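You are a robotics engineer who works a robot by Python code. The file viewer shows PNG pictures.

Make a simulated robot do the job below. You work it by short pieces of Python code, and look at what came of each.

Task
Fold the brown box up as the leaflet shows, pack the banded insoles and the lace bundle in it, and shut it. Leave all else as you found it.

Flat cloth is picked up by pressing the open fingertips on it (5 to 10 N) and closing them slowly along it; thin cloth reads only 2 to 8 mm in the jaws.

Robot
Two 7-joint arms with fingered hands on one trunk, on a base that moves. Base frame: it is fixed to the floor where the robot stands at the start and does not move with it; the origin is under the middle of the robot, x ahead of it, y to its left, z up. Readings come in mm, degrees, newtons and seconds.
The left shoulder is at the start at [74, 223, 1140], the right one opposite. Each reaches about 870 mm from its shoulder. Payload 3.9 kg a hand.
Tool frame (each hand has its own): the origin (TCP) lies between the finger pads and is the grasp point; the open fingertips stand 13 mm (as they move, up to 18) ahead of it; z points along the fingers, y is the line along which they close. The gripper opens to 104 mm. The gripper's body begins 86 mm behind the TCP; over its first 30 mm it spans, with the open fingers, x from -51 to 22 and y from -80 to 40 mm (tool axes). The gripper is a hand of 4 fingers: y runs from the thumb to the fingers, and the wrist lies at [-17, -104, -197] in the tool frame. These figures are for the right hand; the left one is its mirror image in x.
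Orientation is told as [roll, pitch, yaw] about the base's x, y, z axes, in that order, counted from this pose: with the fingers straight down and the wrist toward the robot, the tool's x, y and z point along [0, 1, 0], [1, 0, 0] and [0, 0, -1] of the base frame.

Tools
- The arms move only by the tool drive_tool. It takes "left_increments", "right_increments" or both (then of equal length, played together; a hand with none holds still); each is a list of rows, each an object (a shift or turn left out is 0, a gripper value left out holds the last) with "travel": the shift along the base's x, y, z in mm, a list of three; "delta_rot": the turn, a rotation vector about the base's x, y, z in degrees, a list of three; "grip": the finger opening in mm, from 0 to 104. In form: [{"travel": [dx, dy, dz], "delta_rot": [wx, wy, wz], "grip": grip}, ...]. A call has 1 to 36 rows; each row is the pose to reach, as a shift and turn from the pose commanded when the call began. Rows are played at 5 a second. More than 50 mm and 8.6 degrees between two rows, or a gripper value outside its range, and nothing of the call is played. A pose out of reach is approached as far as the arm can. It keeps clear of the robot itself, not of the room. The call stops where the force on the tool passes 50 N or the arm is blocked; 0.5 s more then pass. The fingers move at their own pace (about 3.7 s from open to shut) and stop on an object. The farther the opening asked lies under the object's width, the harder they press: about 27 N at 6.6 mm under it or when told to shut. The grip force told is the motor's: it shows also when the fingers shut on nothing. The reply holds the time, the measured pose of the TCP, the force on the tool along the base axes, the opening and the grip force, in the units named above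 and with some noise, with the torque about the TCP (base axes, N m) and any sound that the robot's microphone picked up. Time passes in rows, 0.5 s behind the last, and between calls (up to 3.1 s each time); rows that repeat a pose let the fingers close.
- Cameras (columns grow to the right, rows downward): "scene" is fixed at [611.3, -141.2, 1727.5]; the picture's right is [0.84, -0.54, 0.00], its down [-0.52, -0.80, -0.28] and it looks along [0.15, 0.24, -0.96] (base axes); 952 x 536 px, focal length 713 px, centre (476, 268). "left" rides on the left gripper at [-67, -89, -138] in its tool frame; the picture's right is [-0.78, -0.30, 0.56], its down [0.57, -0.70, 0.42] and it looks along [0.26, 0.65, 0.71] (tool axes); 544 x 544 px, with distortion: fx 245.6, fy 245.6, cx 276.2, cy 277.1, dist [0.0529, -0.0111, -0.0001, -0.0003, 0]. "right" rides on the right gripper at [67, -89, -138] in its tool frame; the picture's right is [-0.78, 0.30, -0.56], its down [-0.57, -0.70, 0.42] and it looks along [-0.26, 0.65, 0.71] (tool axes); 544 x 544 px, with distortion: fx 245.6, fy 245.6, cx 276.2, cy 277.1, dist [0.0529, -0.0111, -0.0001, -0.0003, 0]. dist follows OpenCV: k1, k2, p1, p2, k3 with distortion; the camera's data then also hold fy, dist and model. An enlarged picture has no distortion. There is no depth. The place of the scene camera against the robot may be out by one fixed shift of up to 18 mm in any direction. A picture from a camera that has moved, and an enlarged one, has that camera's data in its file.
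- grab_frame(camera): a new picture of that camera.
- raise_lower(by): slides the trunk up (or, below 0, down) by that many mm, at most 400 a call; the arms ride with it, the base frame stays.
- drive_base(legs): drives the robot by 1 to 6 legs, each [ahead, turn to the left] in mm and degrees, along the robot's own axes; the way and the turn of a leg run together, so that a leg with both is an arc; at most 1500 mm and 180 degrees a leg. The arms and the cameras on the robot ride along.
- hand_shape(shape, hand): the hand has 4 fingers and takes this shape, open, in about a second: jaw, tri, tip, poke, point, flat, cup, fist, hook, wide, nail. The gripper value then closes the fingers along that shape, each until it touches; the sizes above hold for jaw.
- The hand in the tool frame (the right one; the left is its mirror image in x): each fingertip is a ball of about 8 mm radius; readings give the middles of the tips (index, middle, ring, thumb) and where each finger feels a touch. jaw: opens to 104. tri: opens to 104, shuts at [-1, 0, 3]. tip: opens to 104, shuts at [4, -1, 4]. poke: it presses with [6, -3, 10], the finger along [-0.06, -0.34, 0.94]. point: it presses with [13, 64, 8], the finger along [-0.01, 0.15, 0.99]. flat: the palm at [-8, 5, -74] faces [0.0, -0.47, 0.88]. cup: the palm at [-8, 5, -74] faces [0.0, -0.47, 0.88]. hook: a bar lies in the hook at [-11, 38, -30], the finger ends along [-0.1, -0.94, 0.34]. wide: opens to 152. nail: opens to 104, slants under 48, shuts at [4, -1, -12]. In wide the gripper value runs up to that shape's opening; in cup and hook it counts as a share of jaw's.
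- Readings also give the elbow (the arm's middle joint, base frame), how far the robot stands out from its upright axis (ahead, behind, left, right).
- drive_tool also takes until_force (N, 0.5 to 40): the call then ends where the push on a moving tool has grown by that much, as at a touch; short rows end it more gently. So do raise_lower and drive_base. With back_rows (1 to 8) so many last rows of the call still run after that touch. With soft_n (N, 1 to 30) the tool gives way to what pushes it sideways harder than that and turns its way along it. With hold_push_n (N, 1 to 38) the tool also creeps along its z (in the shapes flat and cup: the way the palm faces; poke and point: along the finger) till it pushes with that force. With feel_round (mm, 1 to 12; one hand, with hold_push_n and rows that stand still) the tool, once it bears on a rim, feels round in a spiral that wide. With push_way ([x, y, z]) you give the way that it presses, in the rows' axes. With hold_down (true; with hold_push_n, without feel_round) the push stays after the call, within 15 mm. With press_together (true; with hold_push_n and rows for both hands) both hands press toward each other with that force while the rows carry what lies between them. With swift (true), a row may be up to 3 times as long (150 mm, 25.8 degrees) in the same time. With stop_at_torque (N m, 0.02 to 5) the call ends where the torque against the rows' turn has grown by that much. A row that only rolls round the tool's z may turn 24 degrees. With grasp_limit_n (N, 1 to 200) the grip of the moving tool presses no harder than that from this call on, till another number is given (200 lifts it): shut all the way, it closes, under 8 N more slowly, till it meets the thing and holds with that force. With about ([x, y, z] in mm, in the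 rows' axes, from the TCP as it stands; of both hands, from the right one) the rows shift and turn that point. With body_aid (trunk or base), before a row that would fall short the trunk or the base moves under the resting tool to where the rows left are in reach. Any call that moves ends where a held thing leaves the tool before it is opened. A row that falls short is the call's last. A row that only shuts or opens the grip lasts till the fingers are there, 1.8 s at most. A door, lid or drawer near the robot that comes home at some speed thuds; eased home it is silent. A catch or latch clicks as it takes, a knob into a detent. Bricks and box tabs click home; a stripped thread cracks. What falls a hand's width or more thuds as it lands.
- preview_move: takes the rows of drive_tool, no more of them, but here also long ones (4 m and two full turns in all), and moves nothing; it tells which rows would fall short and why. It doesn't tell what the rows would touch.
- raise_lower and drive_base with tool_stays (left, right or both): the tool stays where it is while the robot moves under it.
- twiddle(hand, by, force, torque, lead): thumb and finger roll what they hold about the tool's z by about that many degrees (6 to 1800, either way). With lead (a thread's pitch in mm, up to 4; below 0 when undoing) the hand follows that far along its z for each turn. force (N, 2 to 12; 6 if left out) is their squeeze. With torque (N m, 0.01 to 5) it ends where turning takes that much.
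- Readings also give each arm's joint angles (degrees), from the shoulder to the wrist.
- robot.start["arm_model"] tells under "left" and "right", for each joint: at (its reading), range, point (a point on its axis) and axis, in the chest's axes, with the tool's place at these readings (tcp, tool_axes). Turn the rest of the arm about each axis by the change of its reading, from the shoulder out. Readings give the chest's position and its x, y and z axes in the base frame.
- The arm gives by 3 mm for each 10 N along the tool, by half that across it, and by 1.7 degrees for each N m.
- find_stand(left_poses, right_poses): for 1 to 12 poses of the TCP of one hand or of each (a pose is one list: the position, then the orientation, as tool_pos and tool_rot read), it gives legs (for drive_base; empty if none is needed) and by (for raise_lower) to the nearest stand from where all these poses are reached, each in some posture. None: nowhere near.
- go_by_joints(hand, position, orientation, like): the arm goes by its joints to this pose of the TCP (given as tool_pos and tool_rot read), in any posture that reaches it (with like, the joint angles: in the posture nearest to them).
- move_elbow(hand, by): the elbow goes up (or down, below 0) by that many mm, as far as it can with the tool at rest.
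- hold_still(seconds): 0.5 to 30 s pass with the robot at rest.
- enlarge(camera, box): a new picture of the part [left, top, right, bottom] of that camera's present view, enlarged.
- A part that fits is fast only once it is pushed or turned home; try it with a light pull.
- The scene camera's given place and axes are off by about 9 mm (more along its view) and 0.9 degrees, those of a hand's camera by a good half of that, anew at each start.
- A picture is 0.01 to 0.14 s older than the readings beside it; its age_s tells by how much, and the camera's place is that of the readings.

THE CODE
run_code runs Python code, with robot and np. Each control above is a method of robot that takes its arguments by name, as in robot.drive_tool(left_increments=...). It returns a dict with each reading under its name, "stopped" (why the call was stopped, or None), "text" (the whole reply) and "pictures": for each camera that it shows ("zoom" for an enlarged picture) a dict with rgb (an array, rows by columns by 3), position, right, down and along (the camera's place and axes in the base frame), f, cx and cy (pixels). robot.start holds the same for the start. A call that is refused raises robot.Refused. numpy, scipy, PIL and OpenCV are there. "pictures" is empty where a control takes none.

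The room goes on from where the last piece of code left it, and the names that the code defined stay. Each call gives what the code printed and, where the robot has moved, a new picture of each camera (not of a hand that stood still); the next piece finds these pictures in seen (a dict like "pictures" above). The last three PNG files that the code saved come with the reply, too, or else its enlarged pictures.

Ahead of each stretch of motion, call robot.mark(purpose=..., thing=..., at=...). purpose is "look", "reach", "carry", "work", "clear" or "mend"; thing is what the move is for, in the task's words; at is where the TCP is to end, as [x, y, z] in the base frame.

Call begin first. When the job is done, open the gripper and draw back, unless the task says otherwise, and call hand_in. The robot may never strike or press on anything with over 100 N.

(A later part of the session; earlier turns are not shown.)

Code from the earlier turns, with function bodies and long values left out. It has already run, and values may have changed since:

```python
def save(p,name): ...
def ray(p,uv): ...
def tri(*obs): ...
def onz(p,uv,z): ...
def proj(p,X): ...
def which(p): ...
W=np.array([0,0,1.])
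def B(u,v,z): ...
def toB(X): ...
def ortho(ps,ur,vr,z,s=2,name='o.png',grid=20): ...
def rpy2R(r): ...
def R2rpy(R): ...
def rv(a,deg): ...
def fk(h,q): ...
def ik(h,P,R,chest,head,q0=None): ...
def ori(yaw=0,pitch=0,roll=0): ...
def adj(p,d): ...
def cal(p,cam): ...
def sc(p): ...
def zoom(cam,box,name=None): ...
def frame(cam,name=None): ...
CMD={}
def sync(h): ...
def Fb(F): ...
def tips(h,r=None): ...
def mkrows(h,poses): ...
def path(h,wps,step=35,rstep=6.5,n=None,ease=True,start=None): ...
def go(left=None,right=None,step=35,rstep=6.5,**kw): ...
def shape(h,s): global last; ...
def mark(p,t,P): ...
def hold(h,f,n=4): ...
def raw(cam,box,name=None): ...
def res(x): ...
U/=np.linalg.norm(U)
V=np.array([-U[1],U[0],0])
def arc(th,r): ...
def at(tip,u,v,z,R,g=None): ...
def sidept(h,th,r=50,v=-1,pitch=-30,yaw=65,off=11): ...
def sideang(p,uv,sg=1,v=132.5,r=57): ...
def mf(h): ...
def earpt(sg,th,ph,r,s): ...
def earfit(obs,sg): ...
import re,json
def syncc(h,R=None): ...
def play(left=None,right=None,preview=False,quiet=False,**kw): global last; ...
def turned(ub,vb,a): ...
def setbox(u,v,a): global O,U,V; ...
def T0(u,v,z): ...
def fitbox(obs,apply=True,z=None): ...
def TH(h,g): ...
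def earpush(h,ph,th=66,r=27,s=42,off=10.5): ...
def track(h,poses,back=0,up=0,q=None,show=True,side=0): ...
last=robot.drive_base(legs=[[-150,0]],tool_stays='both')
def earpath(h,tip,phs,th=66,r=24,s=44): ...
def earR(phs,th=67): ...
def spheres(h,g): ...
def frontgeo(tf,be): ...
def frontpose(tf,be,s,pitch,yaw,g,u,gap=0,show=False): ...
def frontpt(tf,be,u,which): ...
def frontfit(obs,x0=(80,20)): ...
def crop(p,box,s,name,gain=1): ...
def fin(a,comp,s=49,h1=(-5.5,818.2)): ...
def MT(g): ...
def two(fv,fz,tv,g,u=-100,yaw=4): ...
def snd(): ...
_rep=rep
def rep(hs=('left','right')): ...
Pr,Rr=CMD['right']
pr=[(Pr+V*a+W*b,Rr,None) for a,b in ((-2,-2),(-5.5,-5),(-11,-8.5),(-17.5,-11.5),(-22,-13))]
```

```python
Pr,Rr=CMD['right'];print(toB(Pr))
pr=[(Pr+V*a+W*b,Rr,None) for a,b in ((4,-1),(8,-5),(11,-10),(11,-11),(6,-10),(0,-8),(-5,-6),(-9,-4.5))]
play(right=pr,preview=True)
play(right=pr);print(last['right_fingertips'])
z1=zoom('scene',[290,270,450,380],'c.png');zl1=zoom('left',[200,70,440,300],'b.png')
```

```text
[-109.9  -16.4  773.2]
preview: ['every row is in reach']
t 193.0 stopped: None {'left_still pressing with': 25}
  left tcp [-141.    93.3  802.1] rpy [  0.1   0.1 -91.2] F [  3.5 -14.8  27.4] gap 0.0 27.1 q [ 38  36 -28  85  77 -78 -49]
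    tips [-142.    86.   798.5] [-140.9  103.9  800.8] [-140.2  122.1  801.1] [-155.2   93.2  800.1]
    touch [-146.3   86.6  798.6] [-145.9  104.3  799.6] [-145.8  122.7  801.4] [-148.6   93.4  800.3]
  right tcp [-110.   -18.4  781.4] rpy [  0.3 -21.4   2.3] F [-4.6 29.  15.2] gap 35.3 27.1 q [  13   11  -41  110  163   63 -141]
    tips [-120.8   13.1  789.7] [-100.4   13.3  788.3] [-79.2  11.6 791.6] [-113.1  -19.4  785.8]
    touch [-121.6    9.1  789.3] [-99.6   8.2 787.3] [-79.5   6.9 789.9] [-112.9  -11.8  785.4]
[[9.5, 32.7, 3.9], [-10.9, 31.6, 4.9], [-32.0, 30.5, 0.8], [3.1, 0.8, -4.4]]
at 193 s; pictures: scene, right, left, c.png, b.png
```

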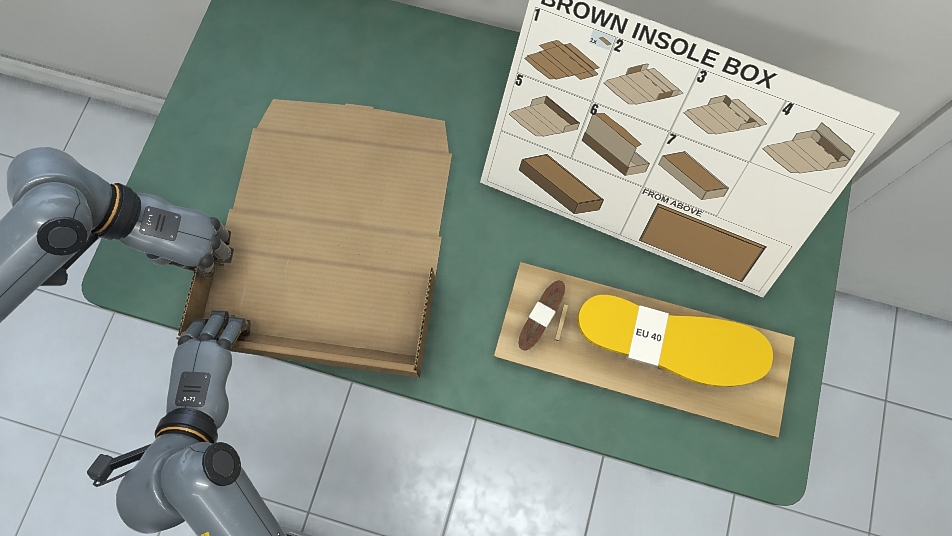

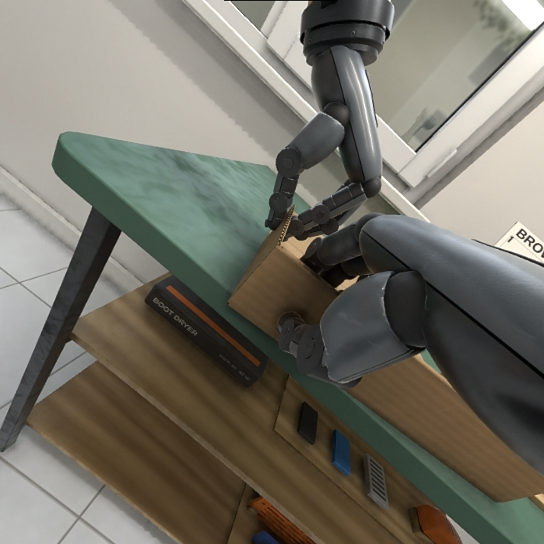

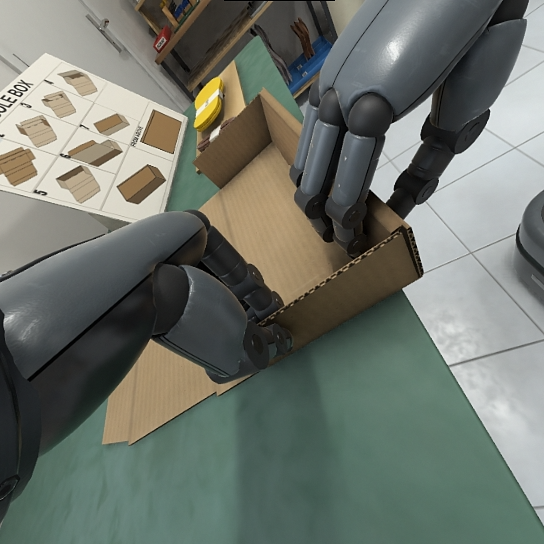

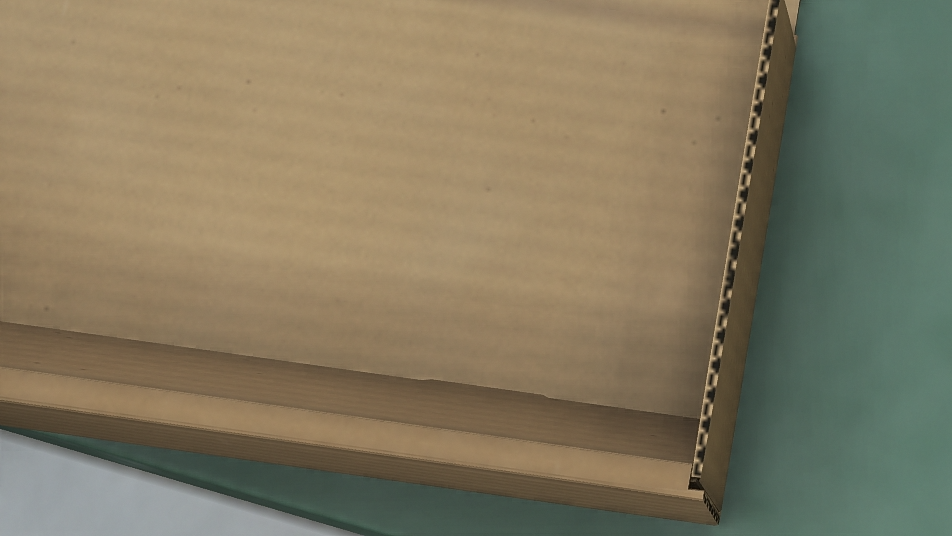

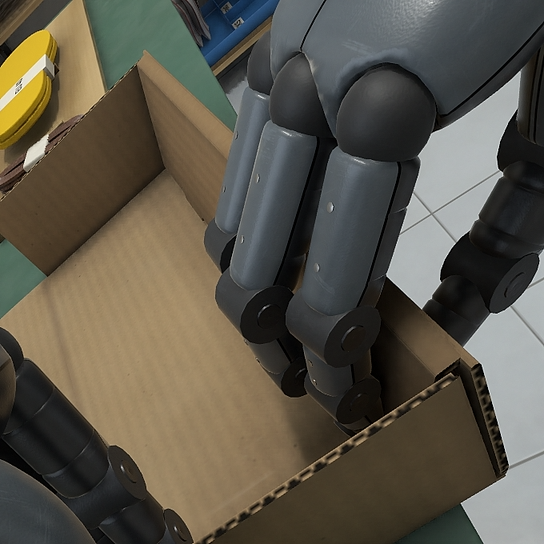

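```python
Pr,Rr=CMD['right'];print(toB(Pr))
pr=[(Pr+V*a+W*b,Rr,None) for a,b in ((1,4),(3,8),(6,11),(9,12))]
play(right=pr);print(last['right_fingertips'])
z1=zoom('scene',[290,270,450,380],'c.png');zl1=zoom('left',[200,70,440,300],'b.png')
```

```text
[-109.6  -25.4  768.3]
t 194.3 stopped: None {'left_still pressing with': 25}
  left tcp [-141.2   93.3  802.2] rpy [  0.1   0.1 -91.2] F [  2.7 -14.2  24.7] gap 0.0 26.9 q [ 38  36 -28  85  77 -78 -49]
    tips [-142.1   86.1  798.6] [-141.   103.9  800.9] [-139.2  122.9  801.5] [-155.4   93.9  800. ]
    touch [-145.4   86.3  799.1] [-145.5  104.8  799.9] [-145.9  124.3  801.6] [-149.4   93.   800.6]
  right tcp [-111.1  -14.   783.9] rpy [  0.2 -20.1   2.2] F [-5.6 16.2  2. ] gap 32.7 26.5 q [  14   11  -41  109  165   65 -142]
    tips [-122.1   14.6  790.3] [-100.8   15.2  790.4] [-79.7  14.4 792.8] [-113.2  -17.1  787.2]
    touch [-121.8   10.6  788.7] [-101.     9.3  788.4] [-80.6   8.  791.5] [-113.4   -9.3  787.9]
[[9.9, 29.4, 4.0], [-11.5, 29.3, 3.8], [-32.5, 28.6, 0.9], [2.2, -1.7, -4.1]]
at 194 s; pictures: scene, c.png, b.png
```

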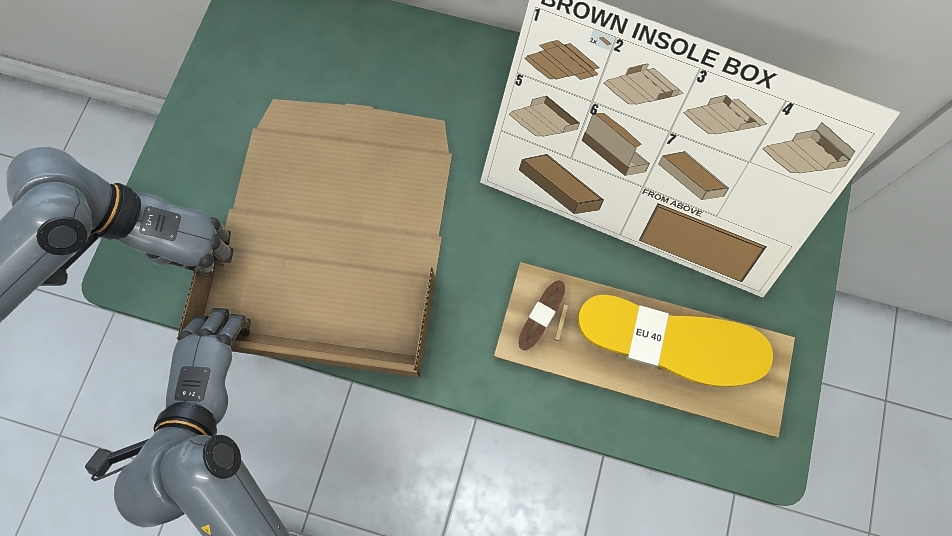

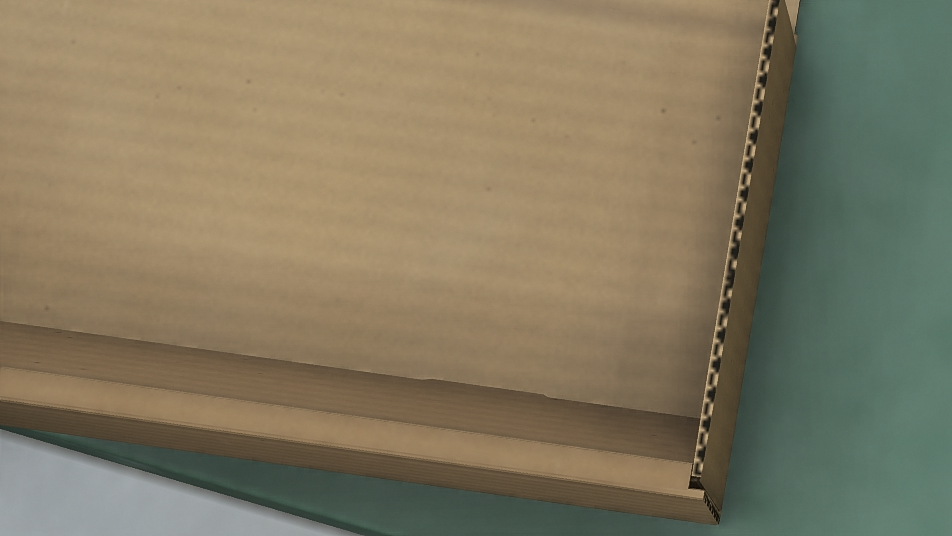

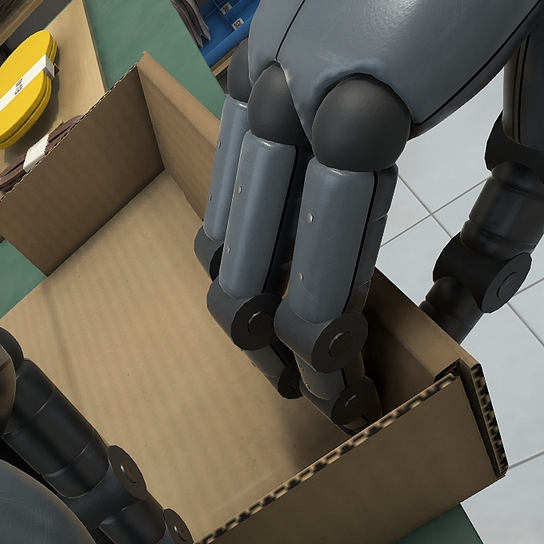

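```python
zb=zoom('scene',[200,85,480,275],'a.png');z1=zoom('scene',[345,325,445,385],'b.png');zl1=zoom('left',[360,200,440,280],'c.png')
```

```text
at 194 s; pictures: a.png, b.png, c.png
```

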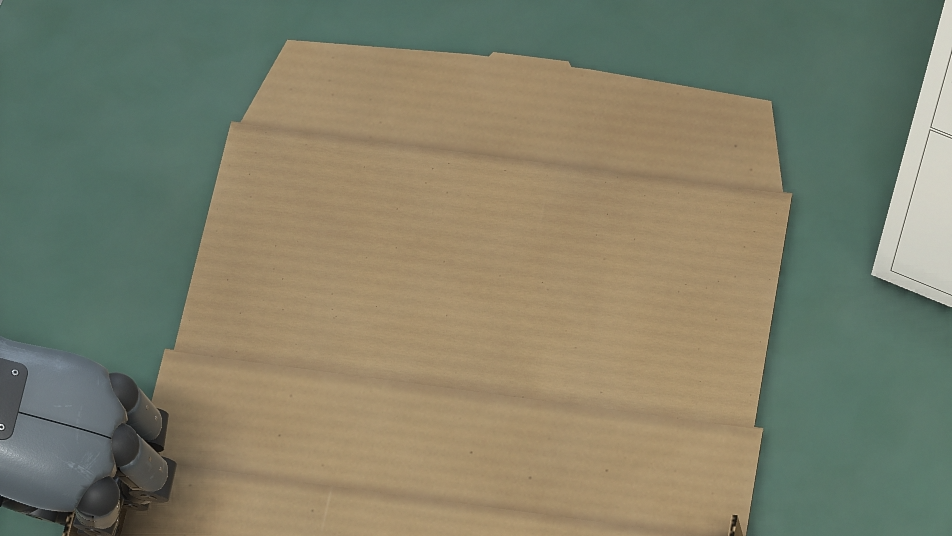

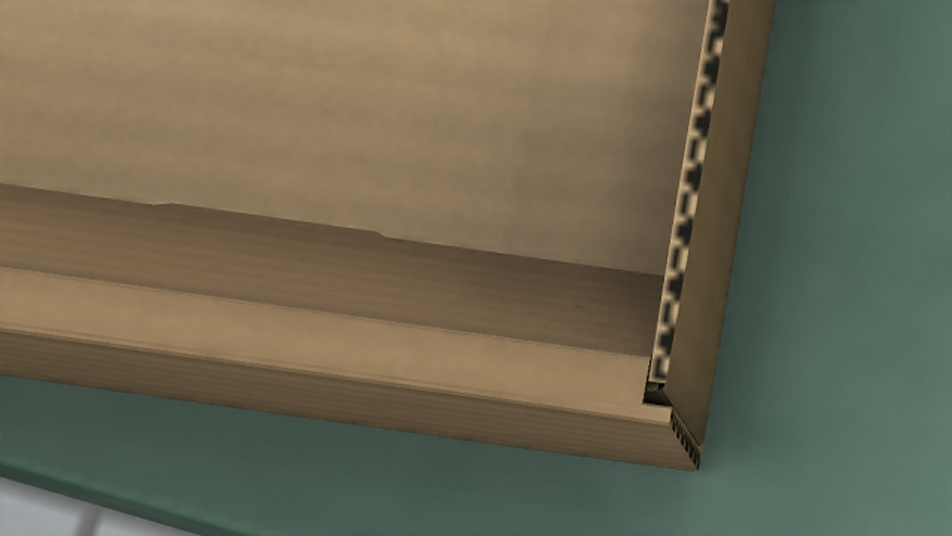

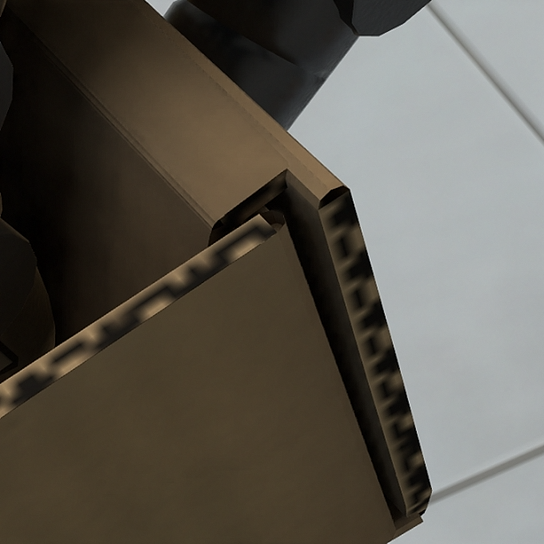

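```python
zl2=zoom('left',[240,80,340,180],'a.png');zl3=zoom('left',[262,130,312,180],'b.png');zr=zoom('right',[220,220,320,320],'c.png')
```

```text
at 194 s; pictures: a.png, b.png, c.png
```

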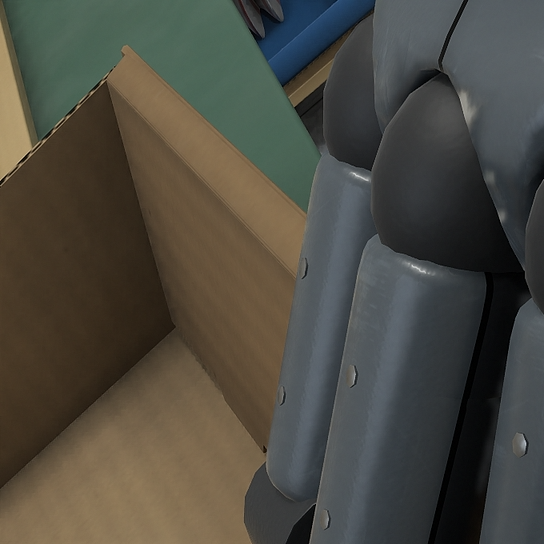

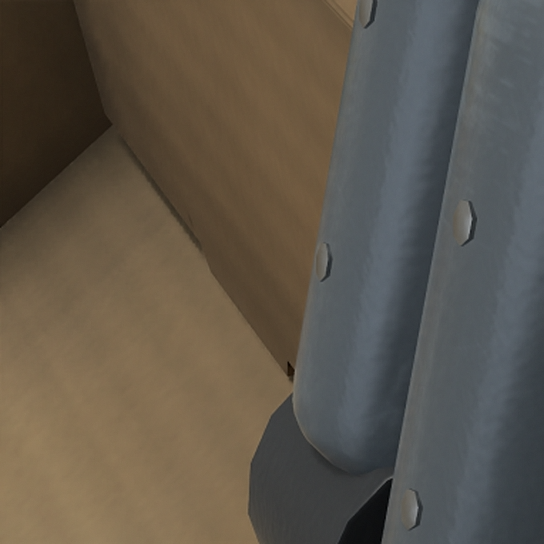

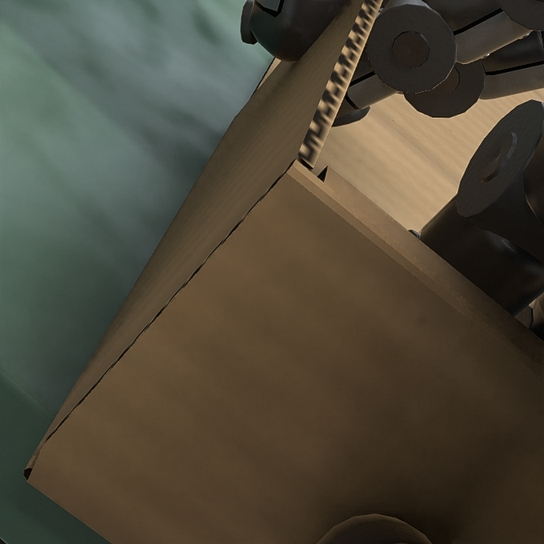

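```python
BK=lambda p,a,b,c,d:[(p,a,(-146.5,322)),(p,b,(146.5,322)),(p,c,(-151,194)),(p,d,(151,194))]
fitbox(BK(zb,(231,122),(792,194),(165,349),(762,428)))
rep()
print('tab',toB(onz(z1,(176,203),763)),toB(onz(z1,(378,230),763)),'h2',toB(onz(z1,(646,356),817)),'h1',toB(onz(z1,(668,415),820)),'root',toB(onz(z1,(698,469),760.5)))
print('table edge',toB(T0(-150,-132.5,759)),toB(T0(200,-132.5,759)),'chest',toB(last['chest position']))
for y,p in ((0,-20),(0,-14),(0,-8),(0,-2),(4,-8),(-4,-8)):
    print(y,p,end=' ');play(right=[(B(-108,5,774),ori(y,p),None)],preview=True)
```

```text
box shift [ -0.9 -10.3] turn -2.16 res [0.5 0.4 0.3 0.6]
t 194.3 stopped: None {'left_still pressing with': 25}
  left tcp [-144.    98.3  802.2] rpy [  0.1   0.1 -89.1] F [  3.2 -14.   24.7] gap 0.0 26.9 q [ 38  36 -28  85  77 -78 -49]
    tips [-144.7   91.   798.6] [-144.3  108.9  800.9] [-143.2  127.9  801.5] [-158.2   98.4  800. ]
    touch [-148.    91.2  799.1] [-148.8  109.7  799.9] [-149.9  129.1  801.6] [-152.2   97.7  800.6]
  right tcp [-110.    -7.8  783.9] rpy [  0.2 -20.1   4.3] F [-6.2 16.   2. ] gap 32.7 26.5 q [  14   11  -41  109  165   65 -142]
    tips [-122.1   20.3  790.3] [-100.7   21.8  790.4] [-79.6  21.8 792.8] [-111.9  -11.   787.2]
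    touch [-121.6   16.4  788.7] [-100.8   15.9  788.4] [-80.2  15.4 791.5] [-112.4   -3.2  787.9]
tab [ 68.6  25.  763. ] [ 99.1  25.2 763. ] h2 [147.1   4.7 817. ] h1 [151.7  -3.4 820. ] root [151.7  -3.1 760.5]
table edge [-188.7   16.   759. ] [157.8 -33.1 759. ] chest [ -99.2 -526.8 1139.7]
0 -20 preview: ['every row is in reach']
0 -14 preview: ['every row is in reach']
0 -8 preview: ['every row is in reach']
0 -2 preview: ["right hand would fall short: row 1 (row 1: the arm would meet the robot's body; short by 3.0 mm and 4.0 degrees; another posture of the arm reaches the last pose; with body_aid the robot looks for a place from which the rows are in reach)"]
4 -8 preview: ['every row is in reach']
-4 -8 preview: ['every row is in reach']
at 194 s; pictures: scene
```

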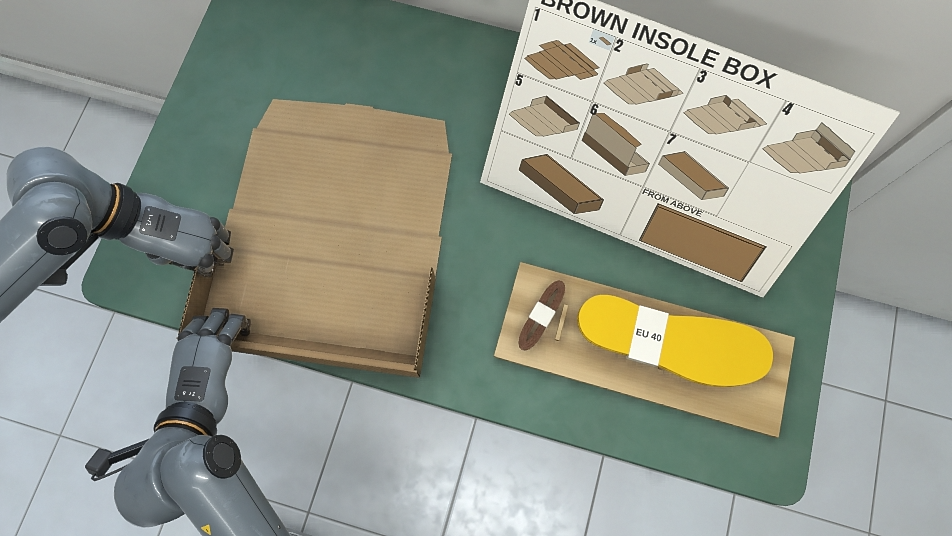

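```python
print(toB(CMD['right'][0]))
pr=[(B(-107,v,z),ori(y,p),50) for v,z,p,y in ((-6,781,-20,4),(-4,781,-19,4),(-3,781,-17,3),(-1,778,-14,3),(2,773,-11,2),(4,768.5,-9,2),(5,767,-8,2),(5,771,-8,2))]
play(right=pr,preview=True)
mark('work','press the inner front wall against the ears',pr[-1][0])
play(right=pr);print(last['right_fingertips'])
z1=zoom('scene',[290,280,450,390],'c.png');zl1=zoom('left',[200,70,440,300],'b.png')
```

```text
[-108.4  -10.2  780.3]
preview: ['every row is in reach']
t 196.4 stopped: None {'left_still pressing with': 25}
  left tcp [-144.8   97.7  803.6] rpy [  0.2   0.  -89. ] F [  1.2 -10.6  24.2] gap 0.0 26.9 q [ 38  36 -28  84  77 -78 -49]
    tips [-145.4   90.4  800. ] [-145.1  108.3  802.3] [-145.8  127.   802.7] [-159.5   98.4  801. ]
    touch [-149.7   90.5  801.1] [-150.5  108.2  801.9] [-150.4  127.5  803. ] [-152.9   97.3  801.3]
  right tcp [-106.8    2.3  771.3] rpy [ 0.  -7.8  1.7] F [0.5 2.6 0.1] gap 56.7 0.1 q [  10   -6  -28  102  164   70 -160]
    tips [-118.1   40.9  772.4] [-97.   40.5 772.6] [-74.   38.7 776.6] [-106.3  -31.7  763.1]
    touch [-118.9   34.5  772.7] [-96.5  35.  769.4] [-75.1  33.3 773. ] None
[[10.1, 38.8, 4.2], [-11.0, 37.7, 3.9], [-33.9, 35.8, -0.4], [0.5, -34.8, 3.5]]
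at 198 s; pictures: scene, right, c.png, b.png
```

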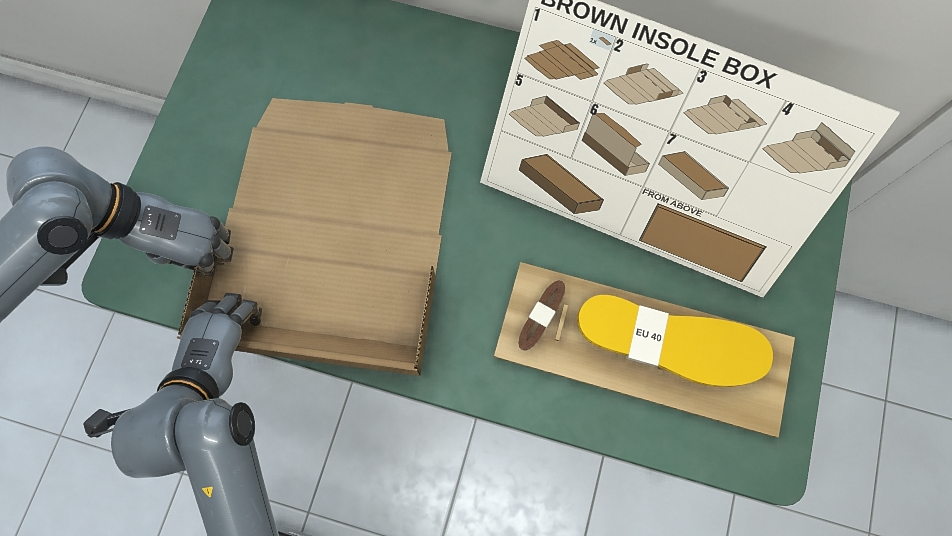

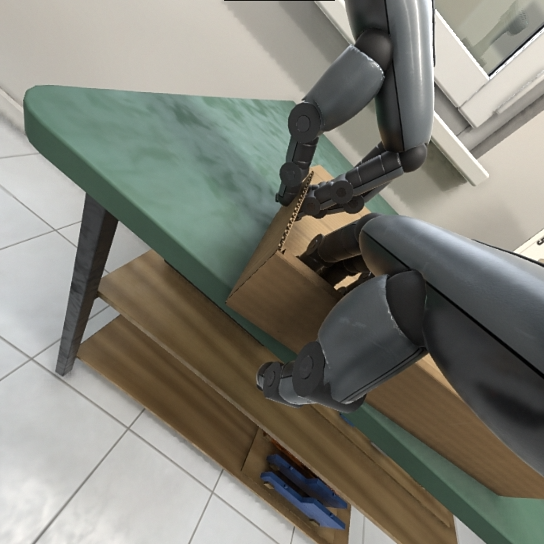

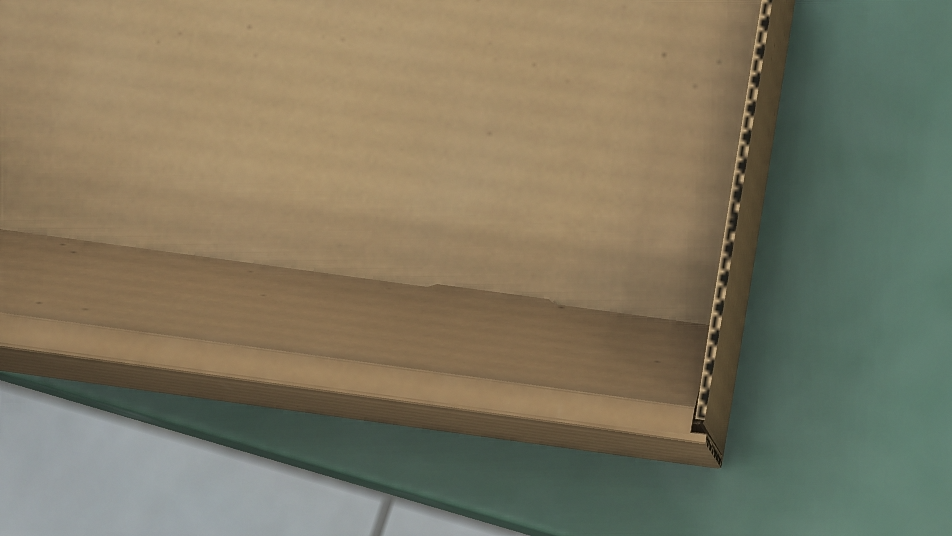

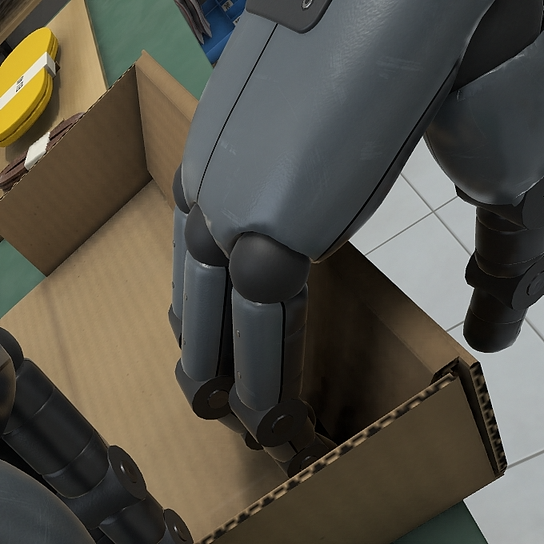

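```python
Pr,Rr=CMD['right']
pr=[(Pr+V*a+W*b,Rr,0) for a,b in ((-2,1),(-5,2),(-8,3),(-11,4),(-14,4.5),(-16,5))]
play(right=pr);print(last['right_fingertips'])
z1=zoom('scene',[290,280,450,390],'c.png');zl1=zoom('left',[200,70,440,300],'b.png')
```

```text
t 199.2 stopped: None {'left_still pressing with': 25}
  left tcp [-144.7   98.   803.6] rpy [  0.2   0.  -89. ] F [  1.1 -10.4  24.5] gap 0.0 26.6 q [ 38  36 -28  84  77 -78 -49]
    tips [-145.3   90.7  800. ] [-145.   108.6  802.3] [-145.7  127.3  802.7] [-159.4   98.8  801. ]
    touch [-149.4   90.7  800.8] [-149.8  108.8  801.9] [-149.7  127.5  802.6] [-153.1   97.4  801.9]
  right tcp [-104.5  -12.6  776.4] rpy [ 0.  -7.8  1.7] F [-0.1  4.3 -0.3] gap 51.7 0.0 q [   8   -5  -30  105  164   72 -159]
    tips [-116.6   29.3  778.2] [-94.7  28.5 777.3] [-72.7  27.5 781.9] [-104.6  -36.4  769.7]
    touch [-116.5   23.5  776.5] [-93.8  23.3 775. ] [-71.8  21.8 780.5] None
[[10.8, 42.1, 3.9], [-11.0, 40.5, 4.6], [-33.0, 39.5, -0.1], [0.8, -24.5, 3.4]]
at 200 s; pictures: scene, right, c.png, b.png
```

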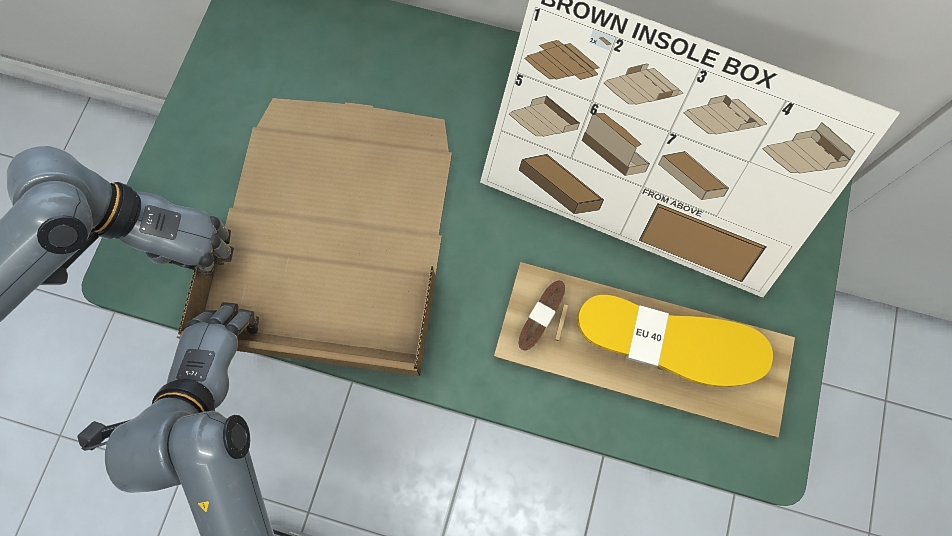

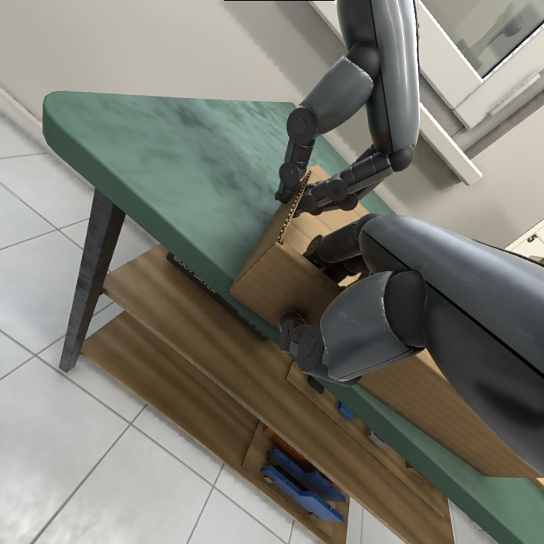

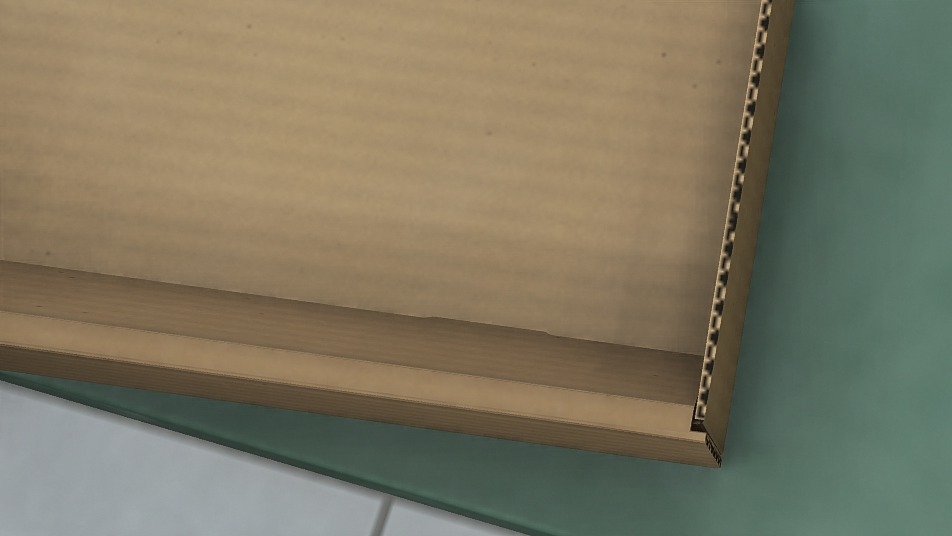

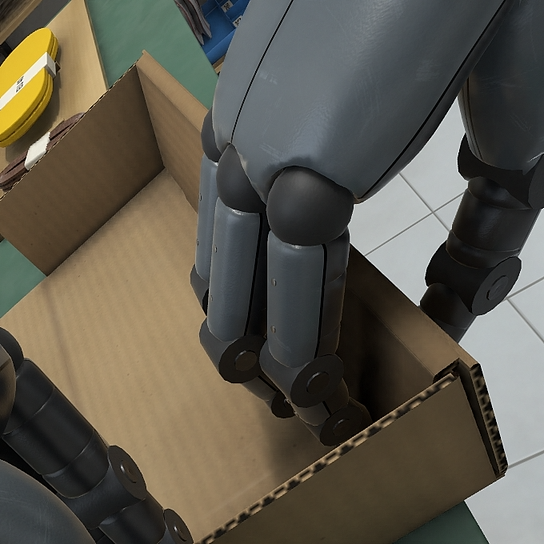

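```python
Pr,Rr=CMD['right']
pr=[(Pr+V*a+W*b,Rr,0) for a,b in ((-2,.5),(-5,1.2),(-8,2),(-11,2.5))]
play(right=pr);print(last['right_fingertips'])
z1=zoom('scene',[290,280,450,390],'c.png');zl1=zoom('left',[200,70,440,300],'b.png')
```

```text
t 201.2 stopped: None {'left_still pressing with': 25}
  left tcp [-145.7   96.9  802.8] rpy [ -0.1   0.1 -89.2] F [  2.9 -18.9  25.7] gap 0.0 27.7 q [ 38  36 -28  85  77 -78 -49]
    tips [-146.4   89.6  799.2] [-145.9  107.5  801.5] [-145.   126.4  801.8] [-160.4   97.7  800.2]
    touch [-151.6   91.4  799.4] [-150.1  107.2  800.6] [-150.1  127.4  802.1] [-154.    95.9  801.2]
  right tcp [-107.6  -17.   777.4] rpy [-0.1 -8.   2. ] F [-6.  24.5 -4.2] gap 36.5 27.2 q [   7   -4  -31  107  163   73 -159]
    tips [-118.9   19.8  779.5] [-98.6  18.9 778.7] [-76.9  17.5 781.7] [-109.4  -13.2  782.6]
    touch [-118.8   14.5  776.6] [-97.5  15.3 776.7] [-76.7  12.7 780.4] [-110.2   -6.1  782.2]
[[9.9, 37.1, 3.1], [-10.3, 35.4, 3.7], [-32.0, 33.7, 0.4], [1.6, 4.6, -4.6]]
at 202 s; pictures: scene, right, c.png, b.png
```

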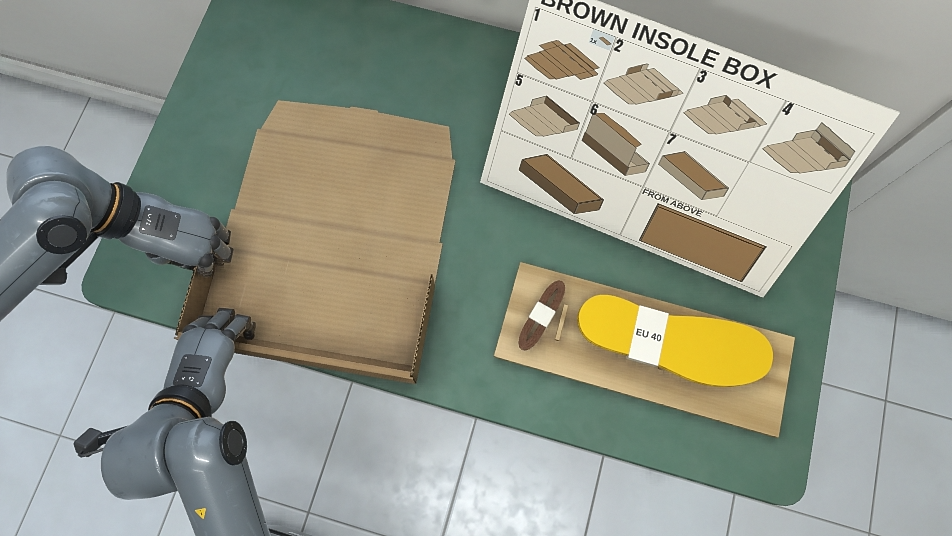

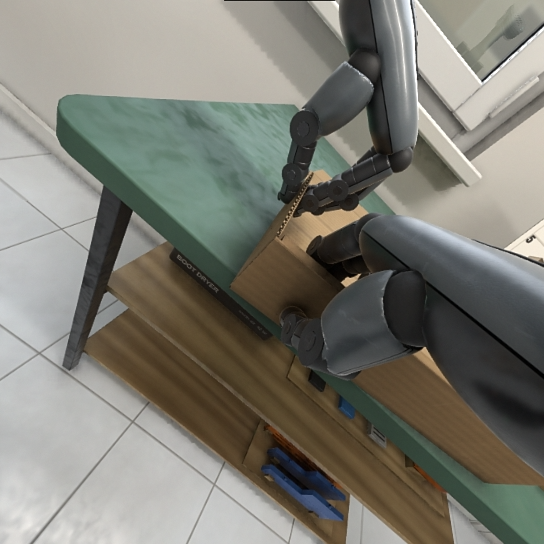

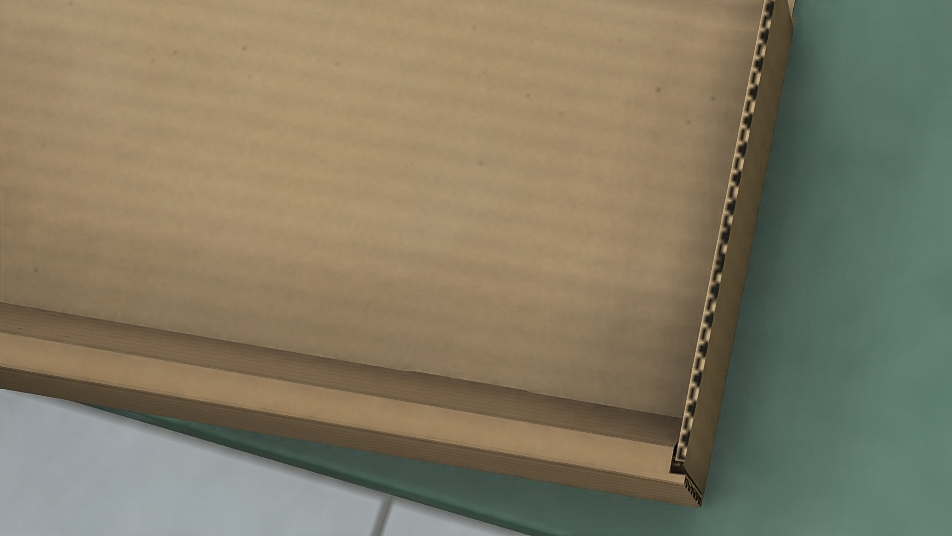

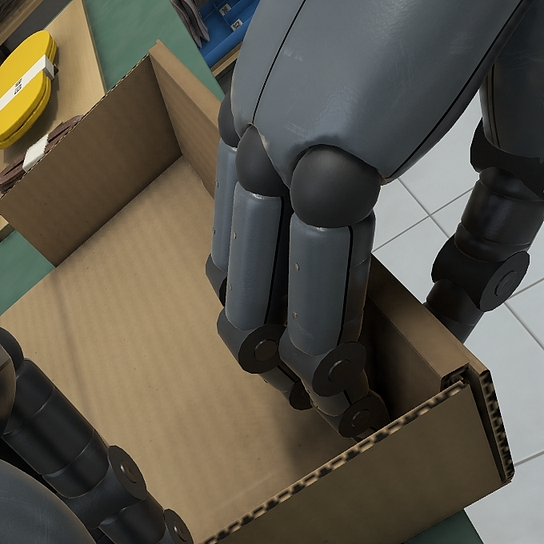

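```python
Pr,Rr=CMD['right'];c=Pr+Rr@np.array([0,8,-3.])
pr=[(c+rv(U,p)@(Pr-c)+V*a+W*b,rv(U,p)@Rr,26) for a,b,p in ((1.5,-.5,2),(3,-1,4),(4.5,-1.5,6.5),(5.5,-2,9),(6,-2,11))]
print(R2rpy(pr[-1][1]))
play(right=pr);print(last['right_fingertips'],last['right_ft_torque'])
z1=zoom('scene',[290,280,450,390],'c.png');zl1=zoom('left',[200,70,440,300],'b.png')
```

```text
[ -0.4 -19.   51.1]
t 203.0 stopped: None {'left_still pressing with': 25}
  left tcp [-145.7   96.9  802.8] rpy [  0.    0.2 -89.2] F [  1.4 -15.1  23.4] gap 0.0 26.8 q [ 38  36 -28  85  77 -78 -49]
    tips [-146.4   89.6  799.2] [-145.9  107.5  801.5] [-145.   126.4  801.9] [-160.4   97.7  800.3]
    touch [-151.5   90.4  800.1] [-151.4  108.   800.8] [-150.5  127.1  801.7] [-154.1   95.4  802.6]
  right tcp [-106.9  -13.2  775. ] rpy [ -0.4 -18.6   2.2] F [-3.3 11.   0.2] gap 32.7 26.9 q [   9    6  -39  109  161   65 -145]
    tips [-117.8   19.6  781.1] [-97.   19.1 781.5] [-76.4  18.5 786.3] [-108.6  -10.4  780.8]
    touch [-117.7   14.9  779.7] [-96.8  14.3 779.5] [-75.3  11.8 783.4] [-109.7   -3.8  782. ]
[[9.7, 33.4, 4.7], [-11.1, 32.3, 4.1], [-31.7, 32.5, -0.8], [1.6, 4.6, -4.6]] [-0.19, 0.14, 0.09]
at 203 s; pictures: scene, right, c.png, b.png
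```

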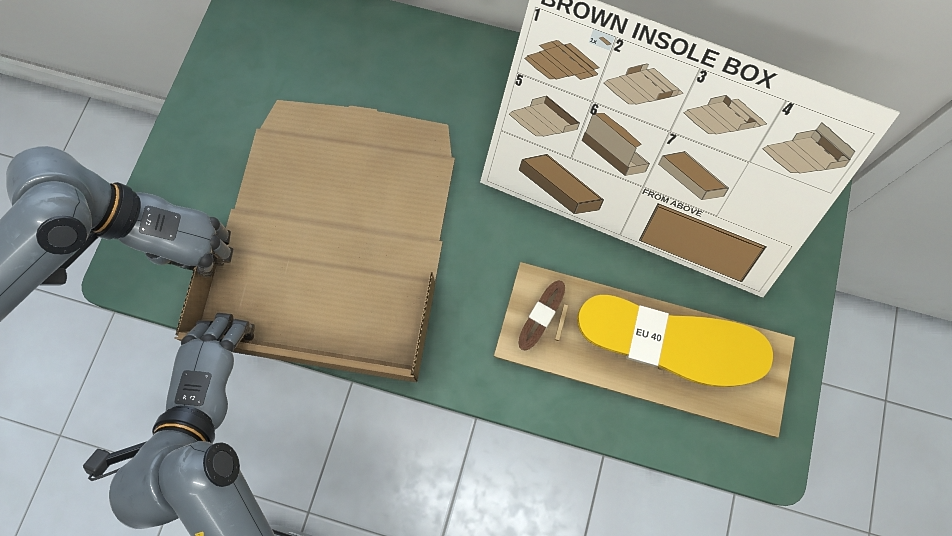

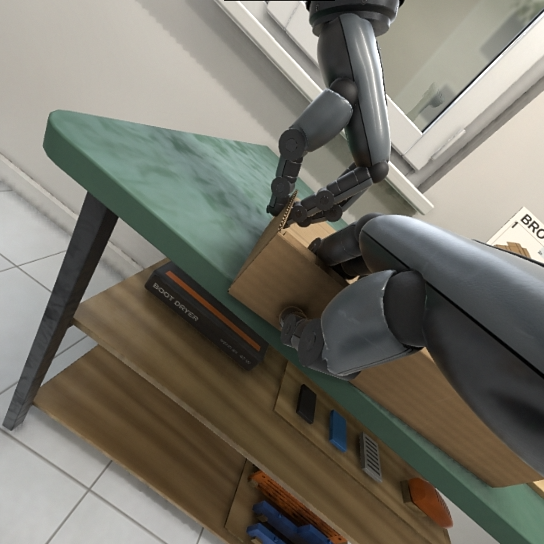

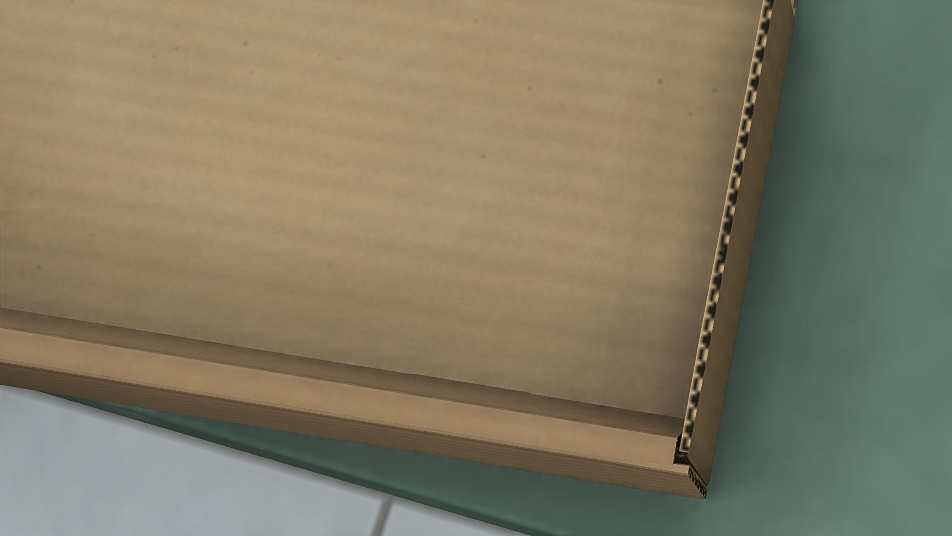

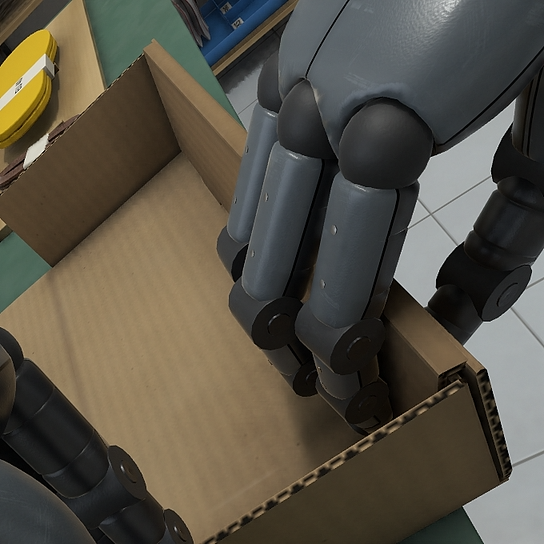

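```python
Pr,Rr=CMD['right'];c=Pr+Rr@np.array([0,14,-1.])
pr=[(c+rv(U,p)@(Pr-c)+V*a+W*b,rv(U,p)@Rr,0) for a,b,p in ((-1.5,.5,1.5),(-3,1,3),(-4.5,1.5,5),(-6,2,7),(-7,2,8))]
play(right=pr);print(last['right_fingertips'],Fb(last['right_ft_torque'])*1000)
z1=zoom('scene',[290,280,450,390],'c.png');zl1=zoom('left',[200,70,440,300],'b.png')
```

```text
t 204.7 stopped: None {'left_still pressing with': 25}
  left tcp [-144.8   97.2  801.2] rpy [ -0.2   0.  -89.2] F [  2.5 -21.6  25.8] gap 0.0 26.6 q [ 38  36 -28  85  77 -78 -49]
    tips [-145.5   89.9  797.6] [-144.6  108.1  799.1] [-144.1  126.8  800.2] [-158.6   95.8  799.8]
    touch [-150.7   90.3  797.7] [-149.4  108.4  799.1] [-149.1  127.8  800. ] [-153.2   96.2  800.8]
  right tcp [-106.7  -15.4  772.9] rpy [ -0.8 -25.3   1.9] F [-6.2 28.3 -0.2] gap 31.6 26.8 q [   6    8  -42  111  153   60 -140]
    tips [-117.8   14.9  782.6] [-96.8  14.7 782.8] [-75.6  13.1 787.1] [-110.   -12.9  778.6]
    touch [-120.4    1.7  820.3] [-95.9  10.3 780.4] [-75.7   8.7 785. ] [-107.8   -6.6  776.9]
[[10.1, 31.9, 4.2], [-10.8, 31.1, 3.9], [-32.0, 30.9, -0.6], [3.2, 4.8, -4.1]] [-1118.5    20.8  -120. ]
at 205 s; pictures: scene, right, c.png, b.png
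```

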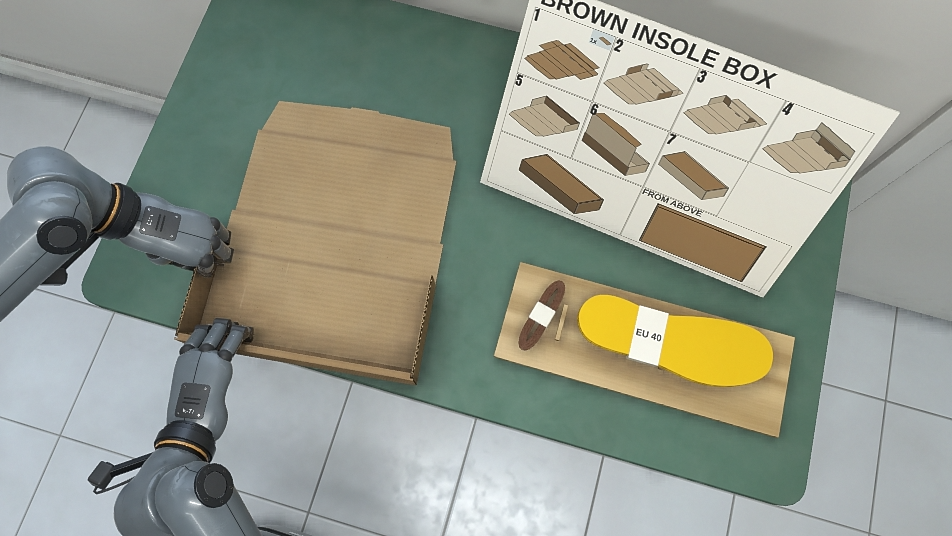

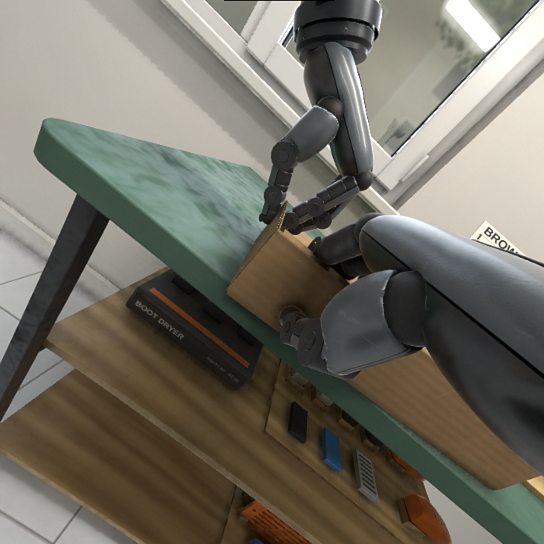

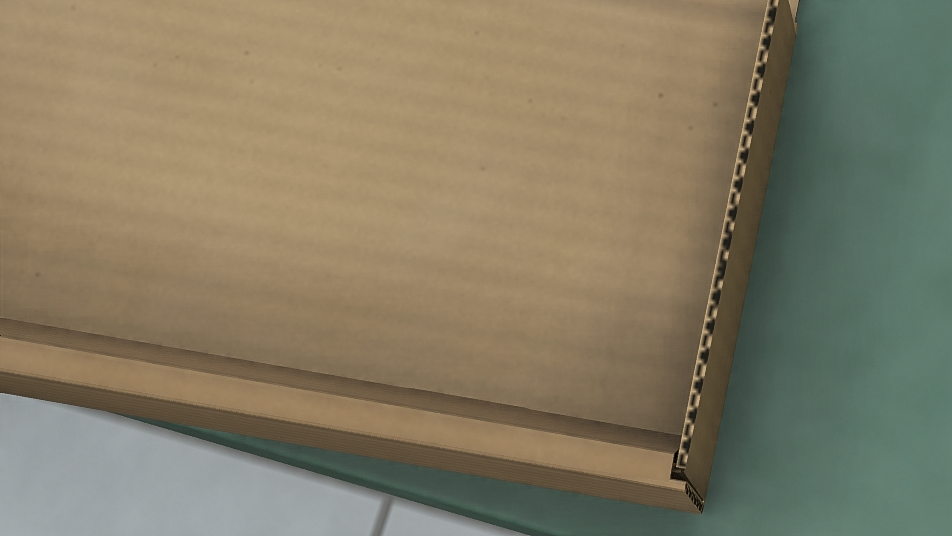

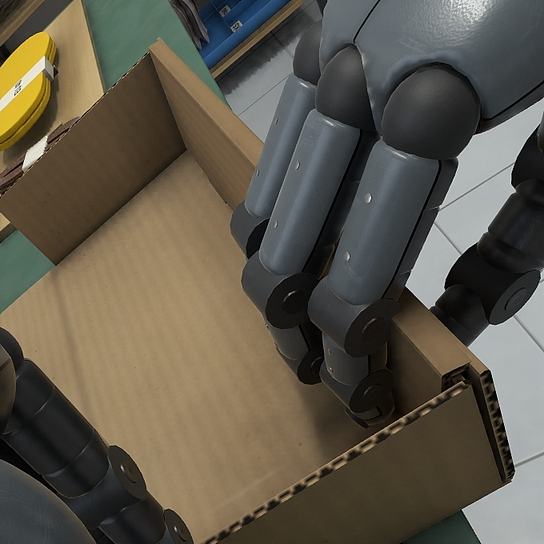

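```python
zb=zoom('scene',[200,85,480,275],'a.png');z1=zoom('scene',[345,335,445,395],'b.png')
```

```text
at 205 s; pictures: a.png, b.png
```

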